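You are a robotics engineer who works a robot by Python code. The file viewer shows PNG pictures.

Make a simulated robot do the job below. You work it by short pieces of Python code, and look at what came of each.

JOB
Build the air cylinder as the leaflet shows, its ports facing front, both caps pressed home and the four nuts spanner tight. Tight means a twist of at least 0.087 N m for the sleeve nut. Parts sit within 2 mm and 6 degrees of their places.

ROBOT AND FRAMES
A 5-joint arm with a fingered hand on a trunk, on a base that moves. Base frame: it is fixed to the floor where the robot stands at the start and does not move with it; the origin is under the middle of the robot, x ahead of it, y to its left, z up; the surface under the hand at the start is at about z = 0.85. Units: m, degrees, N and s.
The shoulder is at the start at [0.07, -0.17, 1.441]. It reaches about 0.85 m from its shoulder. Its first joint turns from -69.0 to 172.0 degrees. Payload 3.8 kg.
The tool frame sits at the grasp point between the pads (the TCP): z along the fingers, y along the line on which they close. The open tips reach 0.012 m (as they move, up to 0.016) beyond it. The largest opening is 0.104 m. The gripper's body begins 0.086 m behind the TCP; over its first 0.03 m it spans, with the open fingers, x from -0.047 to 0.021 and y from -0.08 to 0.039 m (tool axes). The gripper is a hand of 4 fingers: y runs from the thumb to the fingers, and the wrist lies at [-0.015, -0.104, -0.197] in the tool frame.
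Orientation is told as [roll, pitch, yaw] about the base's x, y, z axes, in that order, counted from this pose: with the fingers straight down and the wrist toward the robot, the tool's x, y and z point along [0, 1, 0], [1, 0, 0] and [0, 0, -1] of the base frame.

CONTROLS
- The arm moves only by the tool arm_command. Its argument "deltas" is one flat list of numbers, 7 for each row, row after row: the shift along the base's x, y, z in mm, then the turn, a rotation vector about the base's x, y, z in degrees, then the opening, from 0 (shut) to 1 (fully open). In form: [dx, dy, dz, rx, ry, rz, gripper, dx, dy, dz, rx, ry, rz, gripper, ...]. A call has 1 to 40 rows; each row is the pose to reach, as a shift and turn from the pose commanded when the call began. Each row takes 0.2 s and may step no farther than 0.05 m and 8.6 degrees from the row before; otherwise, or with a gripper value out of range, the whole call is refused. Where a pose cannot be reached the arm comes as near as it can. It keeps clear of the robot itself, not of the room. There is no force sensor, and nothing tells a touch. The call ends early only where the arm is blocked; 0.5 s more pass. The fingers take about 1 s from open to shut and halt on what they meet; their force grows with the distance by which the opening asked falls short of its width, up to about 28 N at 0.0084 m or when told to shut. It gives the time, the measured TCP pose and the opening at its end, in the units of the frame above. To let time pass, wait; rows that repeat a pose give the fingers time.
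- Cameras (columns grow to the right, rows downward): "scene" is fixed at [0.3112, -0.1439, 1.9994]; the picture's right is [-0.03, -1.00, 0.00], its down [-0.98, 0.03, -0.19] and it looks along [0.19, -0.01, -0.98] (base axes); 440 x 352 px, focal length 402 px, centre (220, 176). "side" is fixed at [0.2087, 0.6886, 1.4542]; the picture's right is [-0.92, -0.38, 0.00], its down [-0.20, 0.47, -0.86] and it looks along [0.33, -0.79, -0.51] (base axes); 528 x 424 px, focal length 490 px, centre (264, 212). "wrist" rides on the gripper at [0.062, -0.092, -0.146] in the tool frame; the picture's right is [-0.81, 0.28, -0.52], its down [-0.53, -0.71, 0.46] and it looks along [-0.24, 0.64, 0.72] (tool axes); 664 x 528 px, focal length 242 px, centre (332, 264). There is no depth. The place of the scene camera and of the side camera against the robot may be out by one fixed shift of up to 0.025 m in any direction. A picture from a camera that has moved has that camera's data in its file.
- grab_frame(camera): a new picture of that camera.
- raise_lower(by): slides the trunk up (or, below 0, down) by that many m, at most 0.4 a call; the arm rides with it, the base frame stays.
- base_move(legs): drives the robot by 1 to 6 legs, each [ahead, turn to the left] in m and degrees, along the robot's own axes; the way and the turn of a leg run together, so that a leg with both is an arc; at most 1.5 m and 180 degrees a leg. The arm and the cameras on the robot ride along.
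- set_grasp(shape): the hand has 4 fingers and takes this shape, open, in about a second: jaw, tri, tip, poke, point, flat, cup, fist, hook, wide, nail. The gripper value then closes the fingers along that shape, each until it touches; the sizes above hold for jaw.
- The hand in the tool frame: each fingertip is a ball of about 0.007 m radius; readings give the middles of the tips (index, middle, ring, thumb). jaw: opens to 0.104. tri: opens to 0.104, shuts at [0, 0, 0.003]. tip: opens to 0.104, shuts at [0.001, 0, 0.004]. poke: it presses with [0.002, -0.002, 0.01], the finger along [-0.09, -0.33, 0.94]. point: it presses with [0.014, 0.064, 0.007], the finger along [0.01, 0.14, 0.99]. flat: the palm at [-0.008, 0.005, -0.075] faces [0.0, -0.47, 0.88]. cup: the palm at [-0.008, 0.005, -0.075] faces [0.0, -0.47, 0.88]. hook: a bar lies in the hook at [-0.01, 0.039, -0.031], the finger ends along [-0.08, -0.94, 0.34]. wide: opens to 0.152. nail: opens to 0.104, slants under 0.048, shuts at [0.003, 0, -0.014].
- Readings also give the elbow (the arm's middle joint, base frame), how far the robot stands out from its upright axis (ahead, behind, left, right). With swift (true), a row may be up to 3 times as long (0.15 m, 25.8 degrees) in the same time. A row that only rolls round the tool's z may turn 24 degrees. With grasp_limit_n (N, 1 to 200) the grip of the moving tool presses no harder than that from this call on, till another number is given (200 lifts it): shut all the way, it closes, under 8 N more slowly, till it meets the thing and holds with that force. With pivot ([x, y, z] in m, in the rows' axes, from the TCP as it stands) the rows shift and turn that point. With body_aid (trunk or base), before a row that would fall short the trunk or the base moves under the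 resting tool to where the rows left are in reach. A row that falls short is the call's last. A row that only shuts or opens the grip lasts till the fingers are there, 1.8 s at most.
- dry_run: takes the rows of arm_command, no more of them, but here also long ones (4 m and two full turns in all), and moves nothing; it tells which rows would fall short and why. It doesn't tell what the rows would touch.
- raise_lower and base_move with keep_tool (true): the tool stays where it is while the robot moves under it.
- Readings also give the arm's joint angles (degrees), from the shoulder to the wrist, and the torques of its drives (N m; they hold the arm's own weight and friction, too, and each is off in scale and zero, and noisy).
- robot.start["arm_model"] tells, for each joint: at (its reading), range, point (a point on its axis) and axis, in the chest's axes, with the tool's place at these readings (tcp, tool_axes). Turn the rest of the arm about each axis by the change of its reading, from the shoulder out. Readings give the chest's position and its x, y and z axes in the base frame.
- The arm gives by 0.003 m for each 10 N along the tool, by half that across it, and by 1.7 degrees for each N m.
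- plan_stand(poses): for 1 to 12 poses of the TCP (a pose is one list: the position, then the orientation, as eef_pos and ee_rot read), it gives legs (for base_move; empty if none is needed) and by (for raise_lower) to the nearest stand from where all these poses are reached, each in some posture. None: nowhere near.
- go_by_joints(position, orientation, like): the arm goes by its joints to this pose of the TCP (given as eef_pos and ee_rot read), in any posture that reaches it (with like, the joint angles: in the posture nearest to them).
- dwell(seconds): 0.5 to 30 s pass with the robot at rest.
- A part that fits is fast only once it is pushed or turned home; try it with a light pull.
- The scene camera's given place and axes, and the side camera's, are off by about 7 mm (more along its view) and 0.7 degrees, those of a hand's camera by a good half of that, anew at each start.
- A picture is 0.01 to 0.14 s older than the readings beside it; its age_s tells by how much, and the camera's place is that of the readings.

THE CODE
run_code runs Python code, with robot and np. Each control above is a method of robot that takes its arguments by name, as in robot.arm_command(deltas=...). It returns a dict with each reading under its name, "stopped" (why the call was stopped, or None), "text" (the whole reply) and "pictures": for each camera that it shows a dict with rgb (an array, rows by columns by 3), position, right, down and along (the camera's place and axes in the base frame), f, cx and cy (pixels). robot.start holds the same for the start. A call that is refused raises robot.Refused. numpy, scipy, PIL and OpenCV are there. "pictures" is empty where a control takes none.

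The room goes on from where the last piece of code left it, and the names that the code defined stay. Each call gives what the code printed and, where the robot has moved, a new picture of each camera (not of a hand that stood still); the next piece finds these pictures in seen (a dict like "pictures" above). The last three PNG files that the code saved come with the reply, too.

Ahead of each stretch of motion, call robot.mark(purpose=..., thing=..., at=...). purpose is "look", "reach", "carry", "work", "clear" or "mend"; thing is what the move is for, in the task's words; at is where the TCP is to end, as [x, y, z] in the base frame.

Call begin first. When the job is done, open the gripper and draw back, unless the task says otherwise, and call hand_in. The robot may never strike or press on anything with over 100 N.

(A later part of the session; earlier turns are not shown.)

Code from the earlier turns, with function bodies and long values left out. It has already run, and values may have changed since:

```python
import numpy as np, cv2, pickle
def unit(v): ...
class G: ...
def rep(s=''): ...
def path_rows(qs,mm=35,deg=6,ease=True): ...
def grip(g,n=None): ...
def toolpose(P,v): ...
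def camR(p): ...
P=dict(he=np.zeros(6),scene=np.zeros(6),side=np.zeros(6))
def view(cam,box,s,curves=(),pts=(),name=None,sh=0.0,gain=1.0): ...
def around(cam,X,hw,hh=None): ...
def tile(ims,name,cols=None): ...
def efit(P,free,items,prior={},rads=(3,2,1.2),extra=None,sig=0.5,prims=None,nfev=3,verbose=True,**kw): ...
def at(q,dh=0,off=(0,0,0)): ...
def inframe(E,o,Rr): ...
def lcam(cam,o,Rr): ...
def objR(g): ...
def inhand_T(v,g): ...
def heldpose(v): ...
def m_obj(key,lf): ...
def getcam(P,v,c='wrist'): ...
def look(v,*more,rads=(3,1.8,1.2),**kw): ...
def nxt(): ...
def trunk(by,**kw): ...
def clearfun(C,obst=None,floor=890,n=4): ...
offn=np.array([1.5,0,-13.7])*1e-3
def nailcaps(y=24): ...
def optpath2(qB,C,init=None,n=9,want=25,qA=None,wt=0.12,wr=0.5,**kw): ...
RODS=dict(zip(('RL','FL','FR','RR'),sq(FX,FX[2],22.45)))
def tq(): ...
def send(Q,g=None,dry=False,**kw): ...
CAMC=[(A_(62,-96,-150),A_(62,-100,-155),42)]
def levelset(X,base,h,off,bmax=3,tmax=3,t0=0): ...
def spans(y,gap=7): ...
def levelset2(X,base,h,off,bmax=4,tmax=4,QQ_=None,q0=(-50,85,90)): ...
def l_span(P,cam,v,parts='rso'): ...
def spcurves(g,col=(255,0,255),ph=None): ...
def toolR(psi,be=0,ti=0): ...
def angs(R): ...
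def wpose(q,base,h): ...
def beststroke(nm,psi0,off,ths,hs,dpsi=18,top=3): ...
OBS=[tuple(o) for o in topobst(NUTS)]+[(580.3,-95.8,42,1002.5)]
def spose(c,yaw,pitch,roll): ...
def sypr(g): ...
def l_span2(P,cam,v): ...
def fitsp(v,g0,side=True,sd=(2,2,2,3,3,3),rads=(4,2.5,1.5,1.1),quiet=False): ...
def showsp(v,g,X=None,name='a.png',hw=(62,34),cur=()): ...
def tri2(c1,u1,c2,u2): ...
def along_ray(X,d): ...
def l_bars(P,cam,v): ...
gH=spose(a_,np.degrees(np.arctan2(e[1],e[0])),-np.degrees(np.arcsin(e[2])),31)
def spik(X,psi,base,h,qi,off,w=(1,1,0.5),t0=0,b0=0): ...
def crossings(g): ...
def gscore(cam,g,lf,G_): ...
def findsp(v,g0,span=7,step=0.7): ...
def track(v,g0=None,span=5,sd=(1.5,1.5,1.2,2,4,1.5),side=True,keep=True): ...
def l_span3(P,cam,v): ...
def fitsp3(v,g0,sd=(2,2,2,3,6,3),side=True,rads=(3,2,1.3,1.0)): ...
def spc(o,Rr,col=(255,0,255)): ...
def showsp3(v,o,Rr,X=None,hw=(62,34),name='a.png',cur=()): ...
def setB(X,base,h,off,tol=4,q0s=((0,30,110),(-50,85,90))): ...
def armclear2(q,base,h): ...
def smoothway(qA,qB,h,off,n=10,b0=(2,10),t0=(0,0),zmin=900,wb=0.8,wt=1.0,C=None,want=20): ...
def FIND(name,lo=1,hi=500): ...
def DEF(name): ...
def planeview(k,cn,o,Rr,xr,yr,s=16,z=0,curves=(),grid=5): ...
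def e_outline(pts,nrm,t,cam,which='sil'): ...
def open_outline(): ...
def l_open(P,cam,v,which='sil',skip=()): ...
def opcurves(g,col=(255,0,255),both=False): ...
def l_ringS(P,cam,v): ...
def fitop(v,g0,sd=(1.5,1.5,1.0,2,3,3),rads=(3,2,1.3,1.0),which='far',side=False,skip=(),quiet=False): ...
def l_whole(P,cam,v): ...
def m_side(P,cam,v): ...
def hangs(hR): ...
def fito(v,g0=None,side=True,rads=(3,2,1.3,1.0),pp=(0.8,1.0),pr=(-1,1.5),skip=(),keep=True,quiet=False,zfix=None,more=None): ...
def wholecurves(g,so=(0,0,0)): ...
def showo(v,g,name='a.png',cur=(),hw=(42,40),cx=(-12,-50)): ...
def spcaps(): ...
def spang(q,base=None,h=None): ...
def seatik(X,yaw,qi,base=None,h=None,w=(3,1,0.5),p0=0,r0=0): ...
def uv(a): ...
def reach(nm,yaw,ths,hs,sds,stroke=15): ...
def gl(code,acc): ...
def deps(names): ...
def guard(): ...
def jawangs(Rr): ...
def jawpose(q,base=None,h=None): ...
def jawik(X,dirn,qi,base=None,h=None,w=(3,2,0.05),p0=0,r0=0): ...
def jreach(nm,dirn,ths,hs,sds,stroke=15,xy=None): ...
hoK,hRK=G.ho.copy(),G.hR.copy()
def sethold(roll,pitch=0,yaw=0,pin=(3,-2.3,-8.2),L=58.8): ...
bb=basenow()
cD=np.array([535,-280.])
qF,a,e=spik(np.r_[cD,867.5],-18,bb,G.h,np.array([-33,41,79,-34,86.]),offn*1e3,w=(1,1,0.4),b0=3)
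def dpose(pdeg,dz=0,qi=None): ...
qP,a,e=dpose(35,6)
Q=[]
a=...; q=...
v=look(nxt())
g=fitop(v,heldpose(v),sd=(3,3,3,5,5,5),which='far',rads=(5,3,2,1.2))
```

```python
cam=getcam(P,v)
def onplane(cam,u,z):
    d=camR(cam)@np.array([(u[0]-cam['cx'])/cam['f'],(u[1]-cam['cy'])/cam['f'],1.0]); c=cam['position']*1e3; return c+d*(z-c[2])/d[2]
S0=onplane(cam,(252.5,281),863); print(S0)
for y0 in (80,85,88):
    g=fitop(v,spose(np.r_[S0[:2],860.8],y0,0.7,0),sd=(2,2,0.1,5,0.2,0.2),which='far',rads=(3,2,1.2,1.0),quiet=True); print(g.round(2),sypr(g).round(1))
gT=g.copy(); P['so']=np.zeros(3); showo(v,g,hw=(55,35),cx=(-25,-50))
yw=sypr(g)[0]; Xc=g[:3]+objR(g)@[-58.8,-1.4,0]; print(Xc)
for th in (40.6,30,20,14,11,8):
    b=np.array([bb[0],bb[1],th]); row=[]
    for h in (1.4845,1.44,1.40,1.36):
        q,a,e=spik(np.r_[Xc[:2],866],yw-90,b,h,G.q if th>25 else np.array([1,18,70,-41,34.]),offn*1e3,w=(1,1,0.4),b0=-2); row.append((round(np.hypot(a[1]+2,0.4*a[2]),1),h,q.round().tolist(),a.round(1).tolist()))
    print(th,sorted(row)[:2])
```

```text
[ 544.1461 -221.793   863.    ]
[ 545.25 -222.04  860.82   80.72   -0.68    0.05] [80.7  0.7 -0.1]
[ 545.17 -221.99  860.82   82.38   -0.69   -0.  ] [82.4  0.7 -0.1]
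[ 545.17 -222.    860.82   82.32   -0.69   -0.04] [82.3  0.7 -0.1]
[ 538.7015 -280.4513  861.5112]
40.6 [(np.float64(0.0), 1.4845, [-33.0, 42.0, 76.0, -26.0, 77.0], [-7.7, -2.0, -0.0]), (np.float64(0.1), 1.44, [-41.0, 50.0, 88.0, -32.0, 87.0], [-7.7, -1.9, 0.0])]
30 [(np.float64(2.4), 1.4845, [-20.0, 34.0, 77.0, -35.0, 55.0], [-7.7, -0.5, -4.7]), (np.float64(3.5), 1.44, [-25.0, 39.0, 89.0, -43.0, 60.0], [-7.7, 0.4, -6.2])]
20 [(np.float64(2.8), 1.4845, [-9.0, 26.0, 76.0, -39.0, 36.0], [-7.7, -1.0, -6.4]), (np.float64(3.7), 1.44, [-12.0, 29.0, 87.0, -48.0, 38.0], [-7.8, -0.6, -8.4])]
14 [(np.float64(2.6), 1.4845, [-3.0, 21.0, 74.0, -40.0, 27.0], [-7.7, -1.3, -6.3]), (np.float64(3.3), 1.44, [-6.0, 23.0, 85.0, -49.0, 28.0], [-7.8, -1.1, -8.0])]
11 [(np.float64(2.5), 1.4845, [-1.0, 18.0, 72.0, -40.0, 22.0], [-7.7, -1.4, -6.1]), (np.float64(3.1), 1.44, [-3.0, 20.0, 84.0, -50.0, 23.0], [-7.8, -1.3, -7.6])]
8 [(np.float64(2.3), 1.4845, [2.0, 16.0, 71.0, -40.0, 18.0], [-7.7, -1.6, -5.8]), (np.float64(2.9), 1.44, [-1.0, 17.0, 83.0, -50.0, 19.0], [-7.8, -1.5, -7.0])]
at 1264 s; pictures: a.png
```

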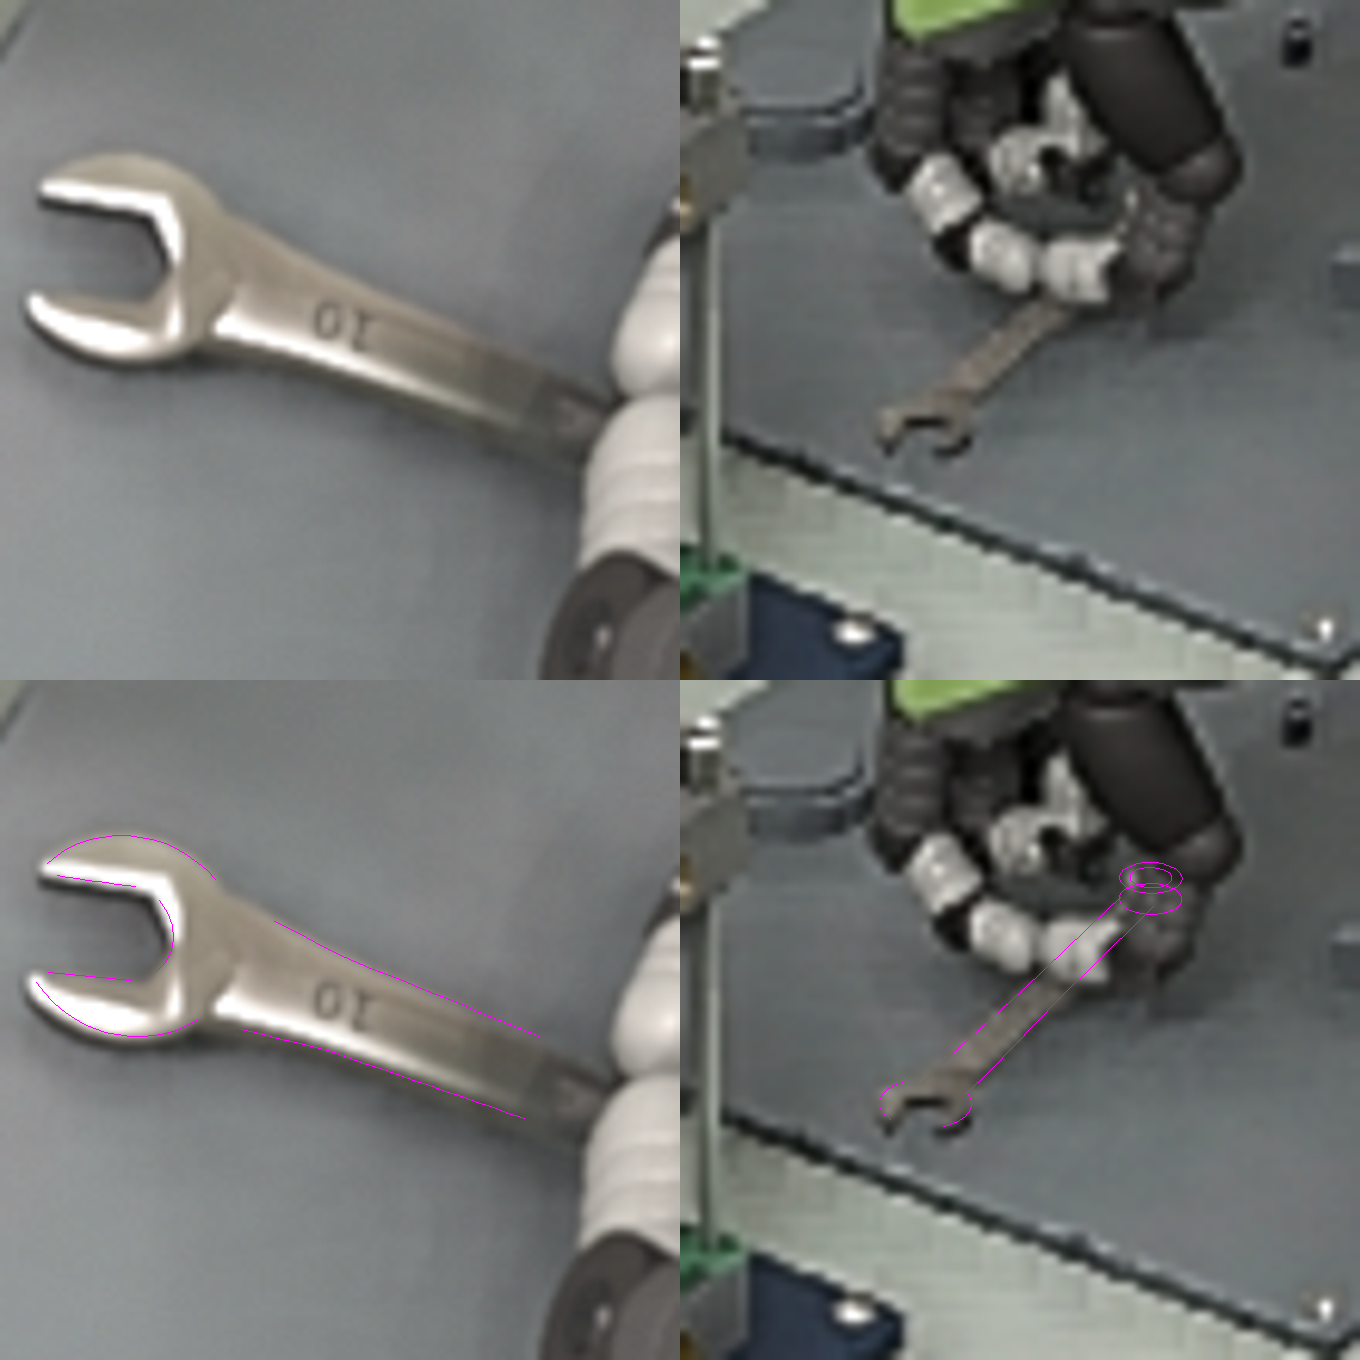

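```python
Xp=gT[:3]+objR(gT)@[-59.3,-1.4,0]
robot.mark(purpose='mend',thing='spanner',at=[Xp[0]*1e-3,Xp[1]*1e-3,0.852])
Q=[];q=G.q
for ps,z in ((-16,877.5),(-13,878),(-10,878),(-8,877.5),(-7.7,876),(-7.7,872),(-7.7,868.5),(-7.7,866.5)):
    q,a,e=spik(np.r_[Xp[:2],z],ps,bb,G.h,q,offn*1e3,w=(1,1,0.4),b0=-2); Q.append(q)
print(a)
send(np.array(Q),[0.08,0.16,0.22,0.22,0.22,0.22,0.22,0.22],grasp_limit_n=5); v=look(nxt()); rep()
p,R=toolpose(P,v); T=np.array(G.r['fingertips']); print(((p+T[[0,3]]@R.T)*1e3).round(1),T[[0,3]]*1e3,angs(R),tq())
g=fitop(v,gT,sd=(2,2,0.1,3,0.2,0.2),which='far'); P['so']=np.zeros(3); showo(v,g,hw=(65,35),cx=(-30,-50))
```

```text
[-7.7005 -1.9586 -0.033 ]
n 76 med|r| 0.13
s350 [-0.28  0.18 -0.38  0.   -0.01 -0.08] +- [0.14 0.06 0.26 0.07 0.08 0.04]
corr mm [1.38 0.   2.91] deg [-0.34 -0.04  0.42]
 t1265.9 p [ 0.5381 -0.282   0.8524] rpy [-0.1  1.9 -7.4] w0.0230 h1.4845 base [ 0.0319 -0.0269 40.7   ] | meas-model mm [1.2 0.2 3. ] deg [-0.5 -0.   0.5]
[[ 557.  -282.4  865.4]
 [ 519.6 -275.6  868.3]] [[  2.3  18.2 -13.7]
 [  4.1 -19.9 -15.3]] [-7.5208 -1.9221  0.0318] [-1.38  9.67  1.19  2.71  0.06  0.19  0.02]
n 43 med|r| 0.35
seat [ 545.35 -221.86  860.83] ypr [80.5  0.6 -0.2] +- [0.12 0.16 0.1  0.3  0.2  0.2 ]
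  in hand [60.77 -1.15 -8.43] yaw 2.0 pitch 0.6 roll 2.2
at 1266 s; pictures: scene, wrist, side, a.png
```

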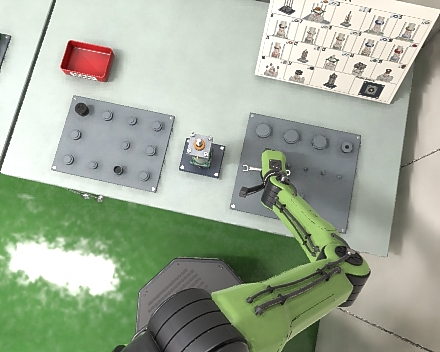

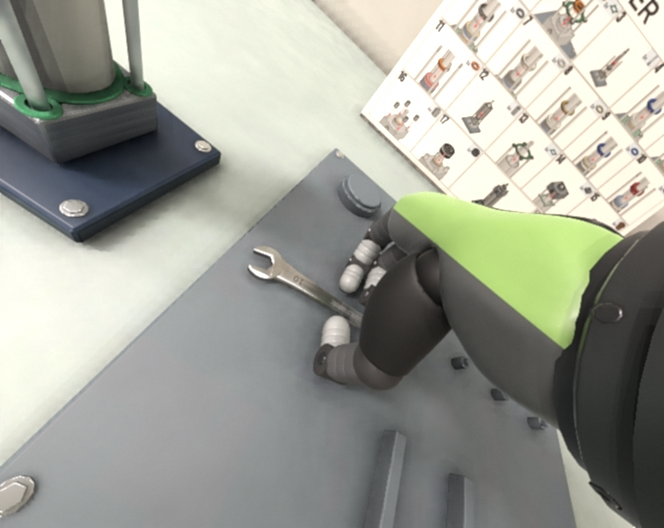

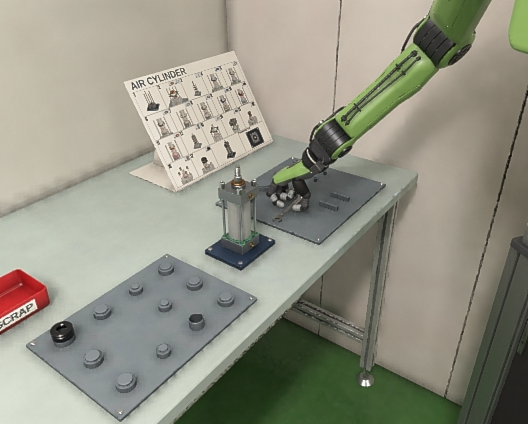

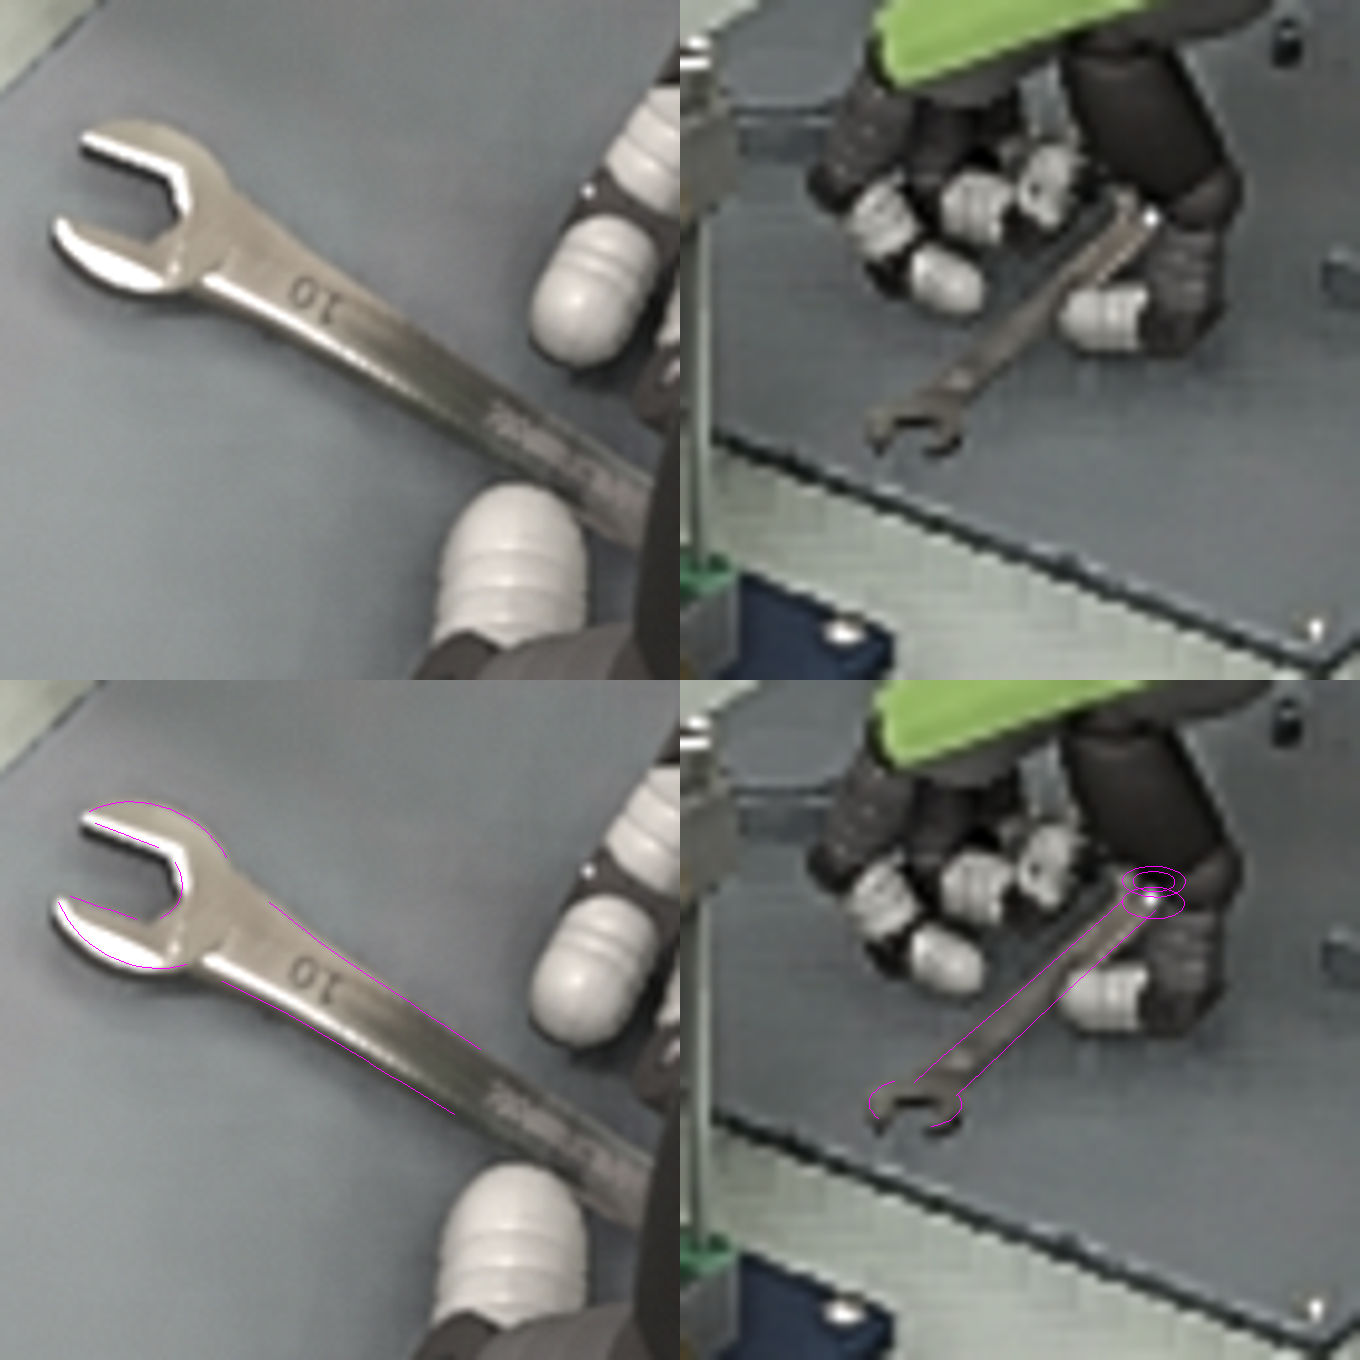

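```python
trunk(-0.001); tq0=tq(); grip(0,5); v=look(nxt()); rep(); va=v
p,R=toolpose(P,v); T=np.array(G.r['fingertips']); print(((p+T[[0,3]]@R.T)*1e3).round(1),T[[0,3]]*1e3,tq0,tq())
ga=fitop(v,g,sd=(2,2,0.5,3,1,5),which='far'); G.ho,G.hR=inhand_T(v,ga)
robot.mark(purpose='carry',thing='spanner',at=[Xp[0]*1e-3,Xp[1]*1e-3,0.878])
Q=[];q=G.q
for z in (870,877,885,891):
    q,a,e=spik(np.r_[Xp[:2],z],-7.7,bb,G.h,q,offn*1e3,w=(1,1,0.4),b0=-2); Q.append(q)
send(np.array(Q),0); v=look(nxt()); rep(); print(np.array(G.r['fingertips'])[[0,3]]*1e3)
ims=[]
for k in (va,v):
    p,R=toolpose(P,k); X=p+R@np.array([0.025,0,-0.008]); c=getcam(P,k); cs=getcam(P,k,'side'); ims+=[view(c,around(c,X,70),5,sh=0.6),view(cs,around(cs,X,35),10,sh=0.6)]
tile(ims,'a.png',cols=2)
```

```text
n 73 med|r| 0.13
s351 [-0.26 -0.25 -0.27 -0.01 -0.02 -0.02] +- [0.15 0.06 0.27 0.07 0.08 0.04]
corr mm [ 1.75 -0.37  3.03] deg [-0.27 -0.08  0.39]
 t1267.9 p [ 0.5392 -0.2831  0.8512] rpy [ 0.1  1.9 -7.5] w0.0064 h1.4835 base [ 0.0319 -0.0269 40.7   ] | meas-model mm [ 2.4 -0.9  2.8] deg [-0.3 -0.1  0.4]
[[ 548.4 -280.3  865.1]
 [ 526.7 -278.3  867.9]] [[  3.6   9.  -13.9]
 [  2.7 -12.9 -16. ]] [-2.09  8.75  1.25  2.47  0.05  0.14  0.  ] [-2.34  8.24  1.2   2.45  0.07  0.13 -0.04]
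n 43 med|r| 0.26
seat [ 544.67 -221.91  860.74] ypr [80.7  0.2 -3.5] +- [0.33 0.17 0.49 0.61 0.94 1.11]
  in hand [60.97 -2.23 -9.1 ] yaw 1.7 pitch 0.2 roll 5.3
n 99 med|r| 0.15
s352 [-0.91  0.11 -1.36  0.01 -0.02 -0.05] +- [0.14 0.06 0.15 0.04 0.06 0.04]
corr mm [ 1.32 -0.1   1.38] deg [-0.21 -0.14  0.52]
 t1269.0 p [ 0.5383 -0.2824  0.8764] rpy [-0.   1.9 -7.5] w0.0055 h1.4835 base [ 0.0319 -0.0269 40.7   ] | meas-model mm [ 2.2 -0.3  2.1] deg [-0.2 -0.1  0.6]
[[  4.    6.5 -15.8]
 [  1.7 -12.4 -14.8]]
at 1269 s; pictures: scene, wrist, side, a.png
```

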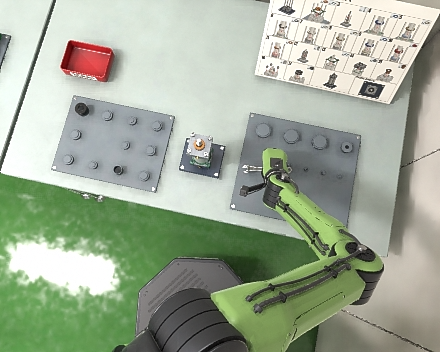

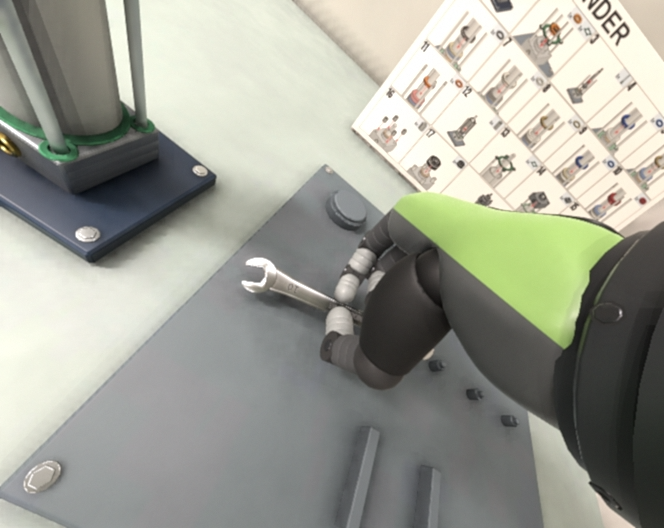

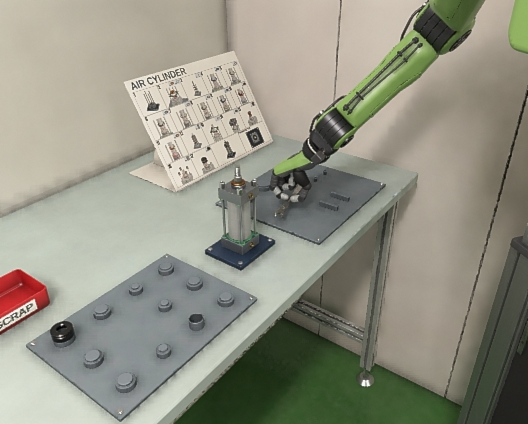

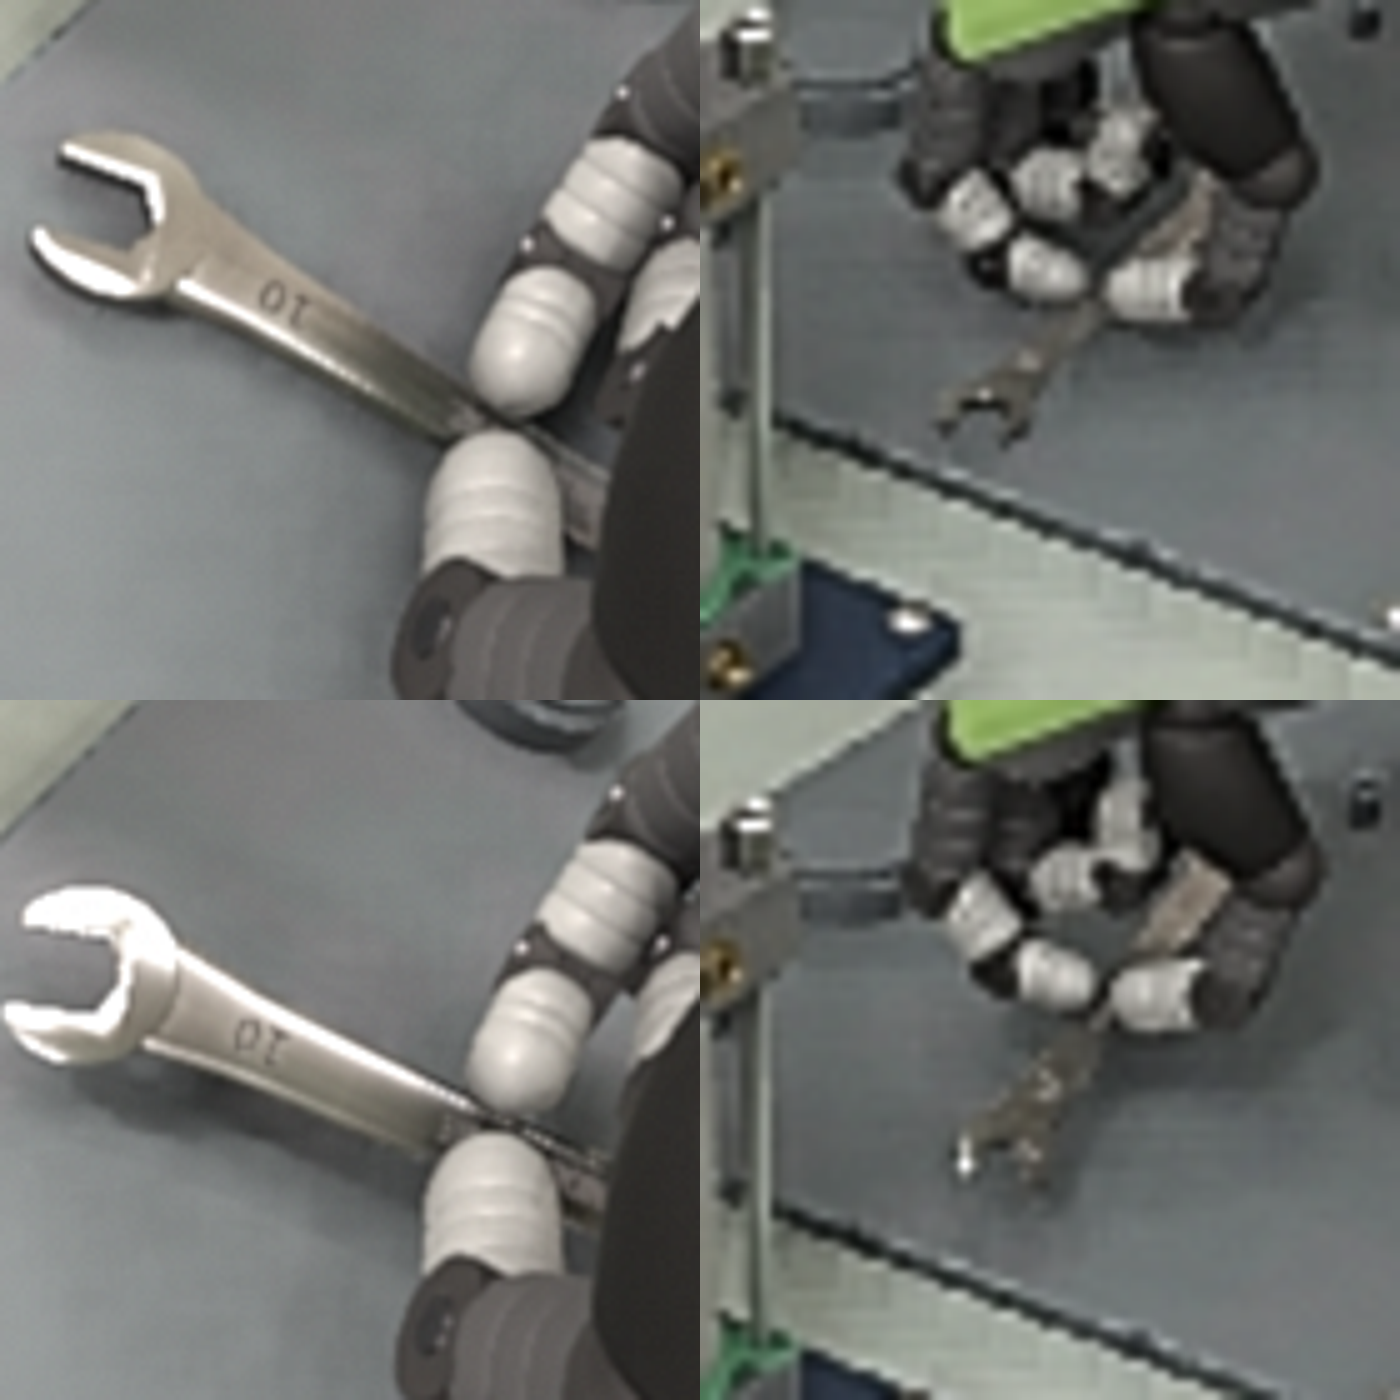

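```python
src='''
def fit2(v,g0,sd=(2,2,2,4,6,8),rads=(3,2,1.3,1.0),side=True,quiet=False,skip=(),so=1.0,extra=None):
    """open end in the hand camera, head and shaft in the side camera"""
    P['op']=np.array(g0,float); P['so']=np.zeros(3)
    def ms(P,cam,vv):
        g=P['op']; o=g[:3]+P['so']; Rr=objR(g); return [(inframe(E,o,Rr),ch) for E,ch in l_open(P,lcam(cam,o,Rr),vv,'sil',[('cheek',1),('cheek',-1),('throat',0)])]
    it=[(v,'wrist',m_obj('op',lambda P,cc,vv:l_open(P,cc,vv,'sil',skip)))]+([(v,'side',ms)] if side else [])
    s=efit(P,['op','so'],it,prior={'op':(P['op'].copy(),list(sd)),'so':(np.zeros(3),[so]*3)},rads=rads,verbose=not quiet,extra=extra); g=P['op'].copy(); ho,hR=inhand_T(v,g)
    if not quiet: print('seat',g[:3].round(2),'ypr',sypr(g).round(1),'jaw',jawangs(objR(g)).round(1),'+-',s['op'].round(2),'so',P['so'].round(1)); print('  in hand',(ho*1e3).round(2),'ypr',hangs(hR).round(1),'pinch',(ho*1e3+hR@[-57.5,-1.4,0]).round(1))
    return g
'''
open('lib69.py','w').write(src); exec(src)
c=getcam(P,v); cs=getcam(P,v,'side'); p,R=toolpose(P,v); X=p+R@np.array([0.025,0,-0.008]); b1=np.round(around(c,X,70)); b2=np.round(around(cs,X,35))
S=tri2(c,b1[:2]+np.array([68,270])/5,cs,b2[:2]+np.array([298,457])/10); print(S,R.T@(S-p*1e3))
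pinw=p*1e3+R@[3,-2.8,-9]; d=unit(S-pinw); 
for ro in (-20,-30,-40):
    g=fit2(v,spose(S,np.degrees(np.arctan2(d[1],d[0]))-1,-np.degrees(np.arcsin(d[2])),ro))
showo(v,g,hw=(55,30),cx=(-25,-30))
```

```text
[ 540.1025 -220.7041  875.7445] [61.2701 -5.4492  0.1248]
n 150 med|r| 0.26
seat [ 539.46 -221.64  875.74] ypr [ 90.8  -2.  -31.1] jaw [107.    6.6 -30.5] +- [0.32 0.11 0.58 0.49 2.05 1.32] so [ 0.9  0.8 -0.7]
  in hand [60.25 -5.96  0.15] ypr [-8.4 -1.7 32.9] pinch [3.5 3.6 1.1]
n 150 med|r| 0.25
seat [ 539.44 -221.64  875.77] ypr [ 90.7  -1.9 -31.3] jaw [107.    6.8 -30.7] +- [0.32 0.11 0.58 0.48 2.06 1.31] so [ 0.9  0.8 -0.8]
  in hand [60.26 -5.98  0.12] ypr [-8.3 -1.6 33.1] pinch [3.5 3.5 1. ]
n 148 med|r| 0.22
seat [ 539.43 -221.64  875.81] ypr [ 90.8  -2.  -31.5] jaw [107.1   6.8 -30.9] +- [0.32 0.11 0.57 0.37 1.66 1.3 ] so [ 1.   0.8 -0.7]
  in hand [60.25 -6.    0.07] ypr [-8.4 -1.7 33.3] pinch [3.5 3.6 1. ]
at 1269 s; pictures: a.png
```

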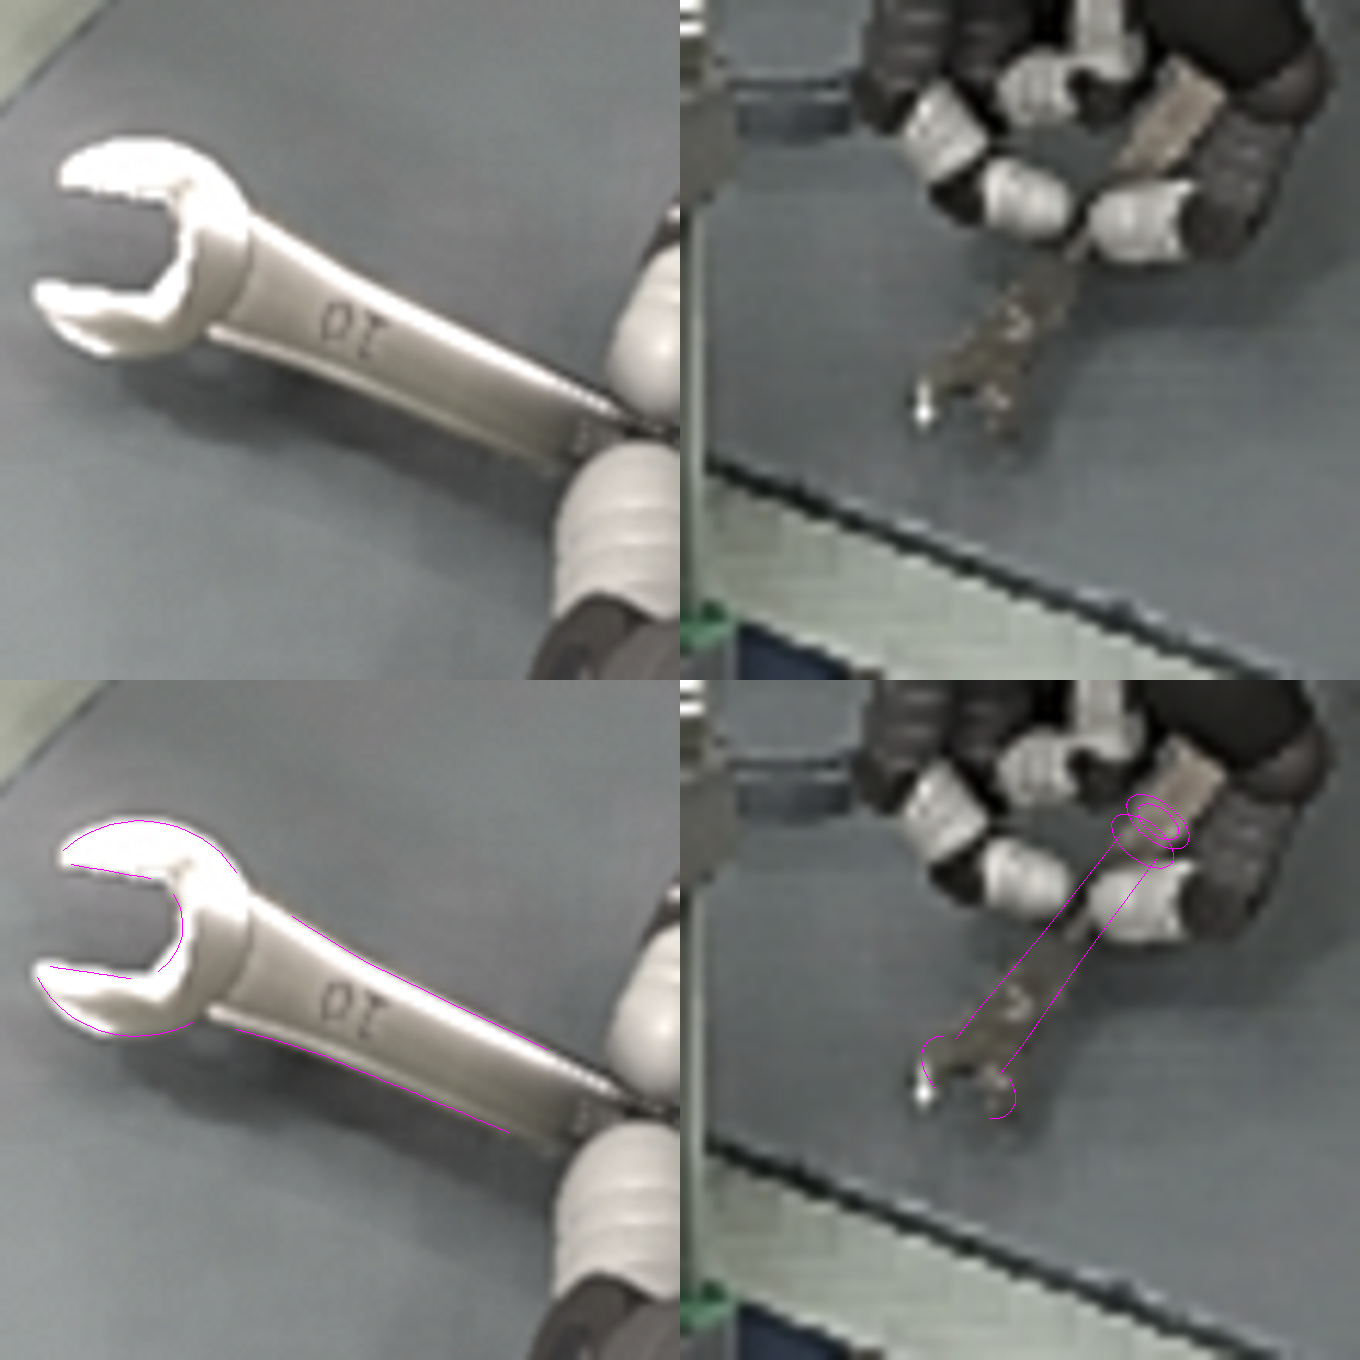

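```python
PIN=np.array([3,-2.8,-9.0])
def pinex(v,sd=0.8,pin=None):
    p,R=toolpose(P,v); pw=p*1e3+R@(PIN if pin is None else pin)
    def ex(Q): g=Q['op']; d=objR(g).T@(pw-g[:3]); return np.array([(d[1]+1.4)/sd,d[2]/sd])*np.array([1,1.])
    return ex
g=fit2(v,spose(S,np.degrees(np.arctan2(d[1],d[0]))-1,-np.degrees(np.arcsin(d[2])),-30),extra=pinex(v,0.3))
G.ho,G.hR=inhand_T(v,g); showo(v,g,hw=(55,30),cx=(-25,-50))
for nm,dirn in (('FR',101),('RL',163),('RR',117),('RR',57),('FL',42)):
    print(nm,dirn)
    for o in jreach(nm,dirn,(5,12,20,28,40.6),(1.4845,),([10,5,100,-90,60],))[:5]: print('   ',o)
```

```text
n 146 med|r| 0.37
seat [ 539.72 -221.7   875.31] ypr [ 84.5   8.6 -28. ] jaw [105.3  16.9 -24.1] +- [0.34 0.12 0.6  0.27 0.79 1.69] so [ 0.3  0.6 -0.8]
  in hand [60.23 -5.68  0.56] ypr [-1.8  8.7 29.4] pinch [ 3.6 -2.6 -8.9]
FR 101
    (2.3, 5.0, 1.4845, [20, 4, 86, -97, 14], [101.0, 9.0, 0.0], [86.0, 7.0, -0.0], [-11.0, -27.0, -2.0], 15, 100)
    (3.6, 12.0, 1.4845, [16, 11, 93, -100, 20], [101.0, 14.0, 0.0], [86.0, 13.0, -0.0], [-13.0, -25.0, -8.0], 15, 97)
    (5.3, 20.0, 1.4845, [11, 18, 99, -103, 27], [101.0, 21.0, -0.0], [86.0, 20.0, -0.0], [-16.0, -22.0, -14.0], 14, 95)
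    (7.1, 28.0, 1.4845, [5, 26, 104, -107, 35], [101.0, 28.0, -0.0], [86.0, 28.0, -0.0], [-18.0, -19.0, -21.0], 13, 93)
    (24.4, 40.6, 1.4845, [-6, 37, 108, -113, 49], [101.0, 41.0, -0.0], [89.0, 38.0, -10.0], [-21.0, -12.0, -32.0], 18, 91)
RL 163
    (4.2, 5.0, 1.4845, [39, -4, 56, -80, -45], [163.0, 17.0, 0.0], [148.0, 13.0, 0.0], [48.0, -24.0, -10.0], 14, 95)
    (6.5, 12.0, 1.4845, [28, 3, 75, -81, -42], [163.0, 26.0, 0.0], [148.0, 19.0, 0.0], [45.0, -20.0, -18.0], 14, 91)
    (8.8, 20.0, 1.4845, [18, 11, 90, -78, -34], [163.0, 35.0, 0.0], [148.0, 27.0, 0.0], [42.0, -15.0, -27.0], 13, 88)
    (10.5, 28.0, 1.4845, [8, 21, 100, -75, -23], [163.0, 42.0, 0.0], [148.0, 34.0, 0.0], [41.0, -12.0, -33.0], 11, 86)
    (12.2, 40.6, 1.4845, [-10, 40, 108, -71, 3], [163.0, 49.0, 0.0], [148.0, 44.0, 0.0], [40.0, -8.0, -39.0], 11, 83)
RR 117
    (3.0, 5.0, 1.4845, [31, 4, 70, -90, -3], [117.0, 12.0, 0.0], [102.0, 10.0, 0.0], [4.0, -26.0, -5.0], 14, 104)
    (4.3, 12.0, 1.4845, [25, 11, 79, -92, 2], [117.0, 17.0, 0.0], [102.0, 15.0, 0.0], [2.0, -24.0, -10.0], 14, 100)
    (6.0, 20.0, 1.4845, [18, 19, 88, -94, 9], [117.0, 24.0, 0.0], [102.0, 22.0, 0.0], [-1.0, -21.0, -17.0], 14, 95)
    (7.8, 28.0, 1.4845, [10, 27, 95, -96, 18], [117.0, 31.0, 0.0], [102.0, 29.0, -0.0], [-3.0, -17.0, -24.0], 13, 91)
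    (10.8, 40.6, 1.4845, [-5, 40, 103, -100, 35], [117.0, 43.0, 0.0], [102.0, 43.0, -0.0], [-6.0, -11.0, -34.0], 9, 85)
RR 57
    (0.8, 5.0, 1.4845, [18, 5, 88, -99, 58], [57.0, 3.0, -0.0], [42.0, -2.0, 0.0], [-52.0, -29.0, 4.0], 16, 100)
    (2.6, 12.0, 1.4845, [17, 11, 91, -106, 63], [57.0, 10.0, -0.0], [42.0, 8.0, -0.0], [-55.0, -27.0, -3.0], 15, 96)
    (11.4, 20.0, 1.4845, [15, 18, 92, -113, 68], [57.0, 19.0, -1.0], [42.0, 14.0, -4.0], [-59.0, -22.0, -12.0], 17, 92)
FL 42
    (2.8, 20.0, 1.4845, [8, 10, 103, -113, 88], [42.0, 10.0, -0.0], [27.0, 3.0, -0.0], [-70.0, -27.0, -3.0], 16, 92)
    (6.6, 12.0, 1.4845, [4, 4, 104, -98, 82], [42.0, -4.0, 0.0], [27.0, -26.0, 0.0], [-63.0, -31.0, 12.0], 30, 95)
    (7.9, 5.0, 1.4845, [3, -3, 102, -87, 76], [42.0, -12.0, 0.0], [27.0, -31.0, 0.0], [-58.0, -33.0, 22.0], 28, 96)
at 1269 s; pictures: a.png
```

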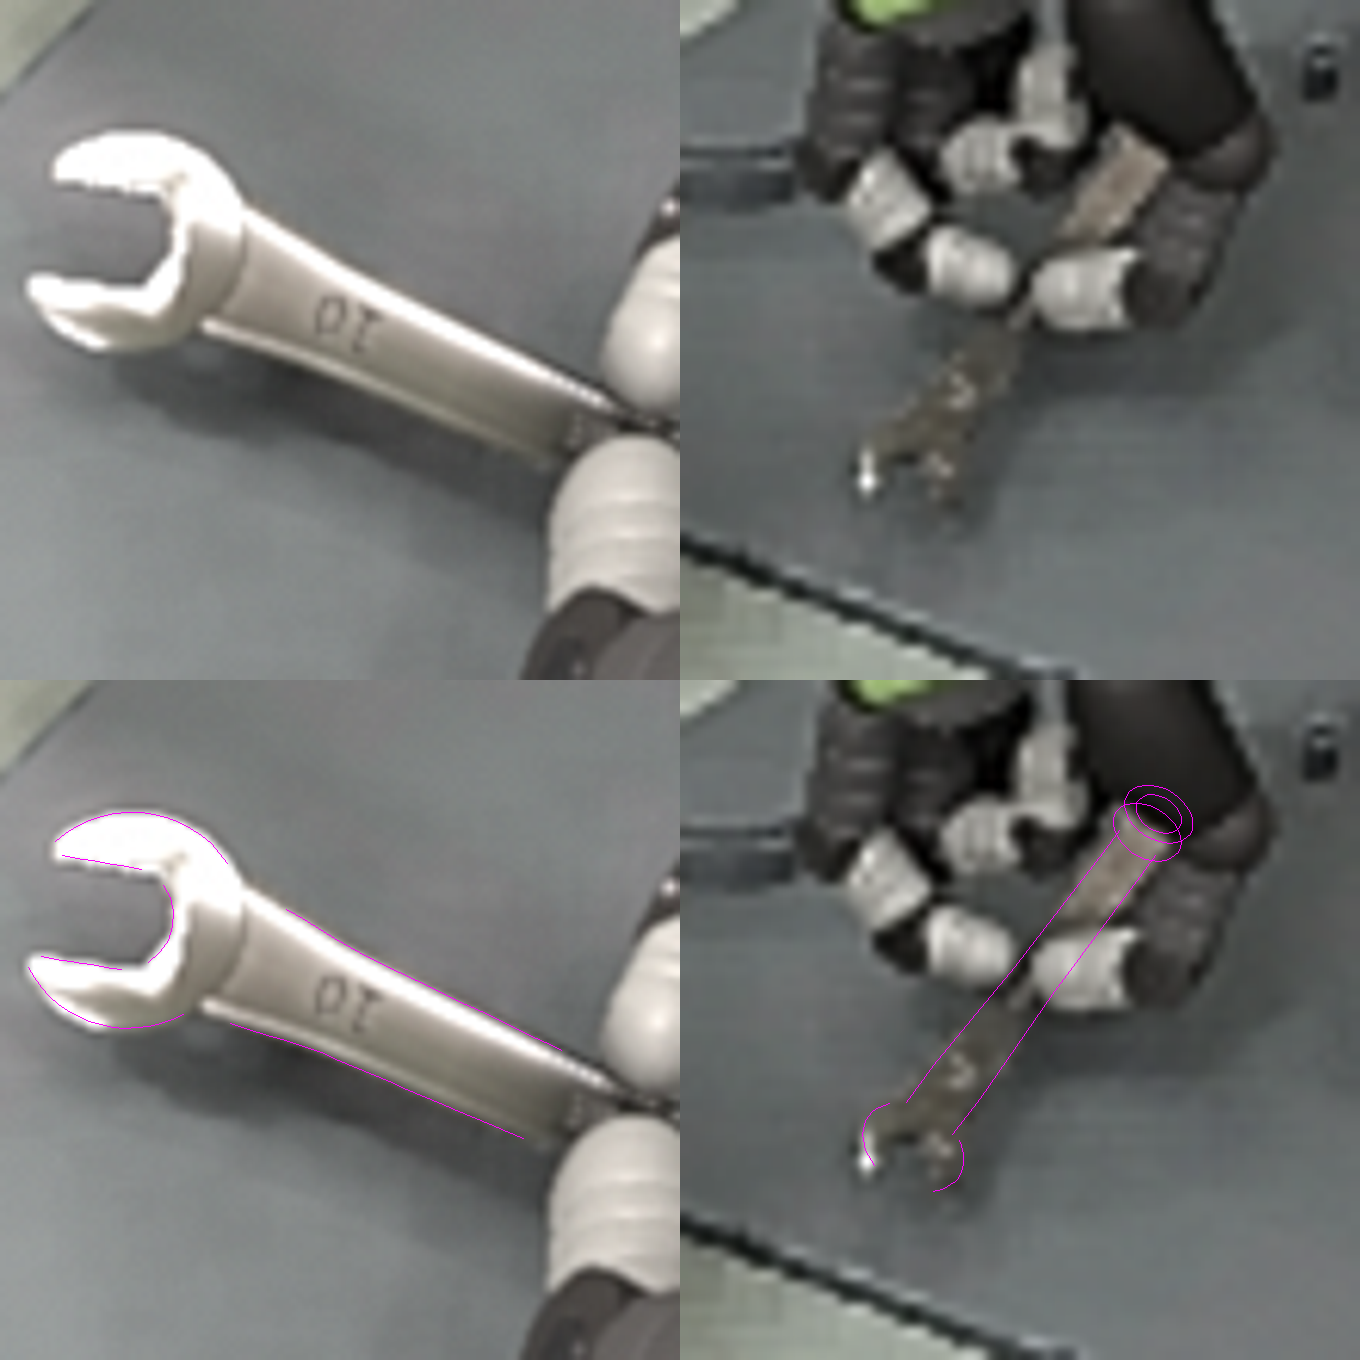

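```python
guard(); print(hangs(inhand_T('s325',gH)[1]))
b7=np.array([bb[0],bb[1],7.])
qPre,a,e=jawik(np.r_[np.array(RODS['FR'])-25*uv(101),1009],101,np.array([20,4,86,-97,14.]),b7); print(qPre.round(1),a.round(1),e)
qUp,a,e=seatik(np.r_[np.array(RODS['FR'])-40*uv(101),1088],86,qPre,b7,w=(1,0.3,0.3),p0=8); print(qUp.round(1),a.round(1),e,spang(qUp)[0].round())
C=nailcaps(11)+spcaps()+CAMC
W=optpath2(qUp,C,n=9,want=35,obst=OBS,floor=860); Q=path_rows(W,mm=22,deg=4.5); cf=clearfun(C,OBS,floor=860)
for q in Q: c_,a=spang(q); print(q.round(),c_.round(),a.round(),cf(q).min().round(),armclear2(q,bb,G.h))
for th in np.linspace(40.6,7,8): b=np.array([bb[0],bb[1],th]); print(round(th),spang(qUp,b)[0].round(),armclear2(qUp,b,G.h))
```

```text
RESTORED HAND
[178.46    -4.5213 -30.8655]
[ 19.6   8.3  88.  -98.3  14.8] [101.   12.9   0. ] 3.150590734669277e-05
[  25.    10.6   96.4 -113.    12.7] [86.  14.6 -2.6] 0.0010164945877271976 [ 541.  161. 1088.]
[-38.  46.  84. -29.  82.] [ 536. -218.  876.] [ 86.   9. -28.] 5.0 (107, 'cam', 'cap')
[-39.  46.  86. -28.  79.] [ 527. -210.  879.] [ 90.   9. -28.] 8.0 (112, 'cam', 'cap')
[-40.  47.  88. -27.  76.] [ 517. -200.  882.] [ 95.   9. -28.] 11.0 (119, 'cam', 'cap')
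[-41.  47.  89. -26.  72.] [ 507. -191.  886.] [ 99.  10. -28.] 15.0 (125, 'wrist', 'table')
[-42.  47.  91. -25.  69.] [ 497. -182.  890.] [104.  10. -28.] 19.0 (123, 'wrist', 'cap')
[-43.  48.  93. -24.  66.] [ 487. -173.  894.] [108.  10. -28.] 23.0 (121, 'wrist', 'cap')
[-44.  48.  95. -23.  63.] [ 477. -164.  899.] [112.  11. -29.] 28.0 (119, 'wrist', 'cap')
[-45.  48.  97. -22.  59.] [ 467. -155.  904.] [117.  11. -29.] 33.0 (118, 'wrist', 'cap')
[-46.  49.  99. -21.  56.] [ 457. -147.  909.] [121.  11. -30.] 38.0 (118, 'wrist', 'cap')
[-47.  49. 101. -19.  53.] [ 446. -140.  914.] [126.  12. -30.] 40.0 (119, 'wrist', 'cap')
[-48.  49. 103. -18.  49.] [ 436. -134.  919.] [130.  12. -31.] 41.0 (121, 'wrist', 'cap')
[-49.  50. 104. -17.  46.] [ 426. -126.  925.] [134.  13. -32.] 44.0 (123, 'wrist', 'cap')
[-49.  50. 106. -16.  43.] [ 418. -118.  932.] [138.  14. -33.] 46.0 (124, 'wrist', 'cap')
[-50.  50. 108. -15.  39.] [ 412. -107.  940.] [142.  14. -35.] 43.0 (125, 'wrist', 'cap')
[-50.  50. 110. -14.  36.] [408. -95. 949.] [145.  16. -37.] 41.0 (125, 'wrist', 'cap')
[-50.  50. 112. -13.  33.] [404. -81. 959.] [149.  17. -39.] 38.0 (127, 'wrist', 'cap')
[-50.  51. 115. -12.  30.] [400. -68. 970.] [152.  18. -41.] 31.0 (130, 'wrist', 'cap')
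[-50.  51. 117. -12.  26.] [397. -57. 979.] [155.  20. -43.] 33.0 (135, 'wrist', 'cap')
[-49.  50. 117. -11.  22.] [400. -54. 981.] [157.  23. -44.] 34.0 (135, 'wrist', 'cap')
[-46.  49. 117. -12.  19.] [415. -40. 986.] [157.  26. -46.] 34.0 (128, 'wrist', 'cap')
[-44.  47. 117. -12.  17.] [430. -24. 992.] [155.  28. -49.] 37.0 (122, 'wrist', 'cap')
[-41.  45. 117. -13.  15.] [ 445.   -8. 1000.] [153.  29. -52.] 41.0 (118, 'wrist', 'cap')
[-37.  42. 116. -13.  13.] [ 462.    8. 1004.] [150.  30. -54.] 45.0 (112, 'wrist', 'cap')
[-33.  39. 114. -15.  11.] [ 484.   20. 1001.] [146.  31. -56.] 45.0 (99, 'wrist', 'cap')
[-29.  35. 111. -18.  10.] [505.  31. 993.] [142.  30. -56.] 40.0 (86, 'wrist', 'cap')
[-24.  32. 108. -20.   9.] [526.  44. 988.] [138.  30. -56.] 40.0 (75, 'wrist', 'cap')
[-20.  29. 106. -23.   7.] [545.  58. 983.] [135.  30. -55.] 46.0 (68, 'wrist', 'rod')
[-15.  26. 102. -28.   6.] [564.  72. 976.] [133.  29. -53.] 57.0 (63, 'wrist', 'cap')
[ -9.  23.  99. -33.   5.] [581.  88. 972.] [131.  28. -51.] 73.0 (66, 'wrist', 'cap')
[ -5.  21.  97. -38.   5.] [593. 101. 971.] [129.  26. -47.] 83.0 (75, 'wrist', 'cap')
[ -1.  19.  95. -44.   4.] [601. 111. 969.] [128.  25. -44.] 94.0 (84, 'wrist', 'cap')
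[  3.  18.  93. -50.   4.] [606. 121. 972.] [127.  24. -39.] 101.0 (98, 'wrist', 'cap')
[  7.  17.  92. -57.   4.] [609. 133. 982.] [127.  23. -35.] 111.0 (120, 'wrist', 'cap')
[ 10.  16.  92. -65.   5.] [607. 141. 993.] [126.  21. -31.] 122.0 (139, 'wrist', 'cap')
[ 12.  15.  92. -71.   6.] [ 603.  146. 1003.] [125.  20. -27.] 128.0 (154, 'wrist', 'cap')
[ 15.  14.  92. -78.   6.] [ 597.  150. 1012.] [125.  19. -23.] 129.0 (168, 'wrist', 'cap')
[ 17.  13.  92. -84.   7.] [ 589.  152. 1021.] [124.  18. -19.] 129.0 (177, 'fore', 'rod')
[ 19.  13.  93. -90.   8.] [ 580.  155. 1033.] [123.  17. -15.] 131.0 (184, 'fore', 'rod')
[ 21.  12.  94. -97.  10.] [ 569.  158. 1049.] [122.  16. -11.] 135.0 (192, 'upper', 'cap')
[  23.   11.   95. -104.   11.] [ 557.  160. 1066.] [121.  15.  -7.] 142.0 (192, 'upper', 'cap')
[  24.   11.   96. -110.   12.] [ 546.  161. 1081.] [120.  15.  -4.] 149.0 (192, 'upper', 'cap')
[  25.   11.   96. -113.   13.] [ 541.  161. 1088.] [120.  15.  -2.] 152.0 (193, 'upper', 'cap')
41 [ 541.  161. 1088.] (193, 'upper', 'cap')
36 [ 555.  118. 1088.] (192, 'upper', 'cap')
31 [ 565.   74. 1088.] (187, 'wrist', 'rod')
26 [ 572.   29. 1088.] (169, 'wrist', 'rod')
21 [ 575.  -16. 1088.] (159, 'wrist', 'rod')
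17 [ 574.  -62. 1088.] (159, 'wrist', 'rod')
12 [ 569. -107. 1088.] (167, 'wrist', 'rod')
7 [ 561. -151. 1088.] (184, 'wrist', 'rod')
at 1269 s; pictures: none, as the robot has not moved
```

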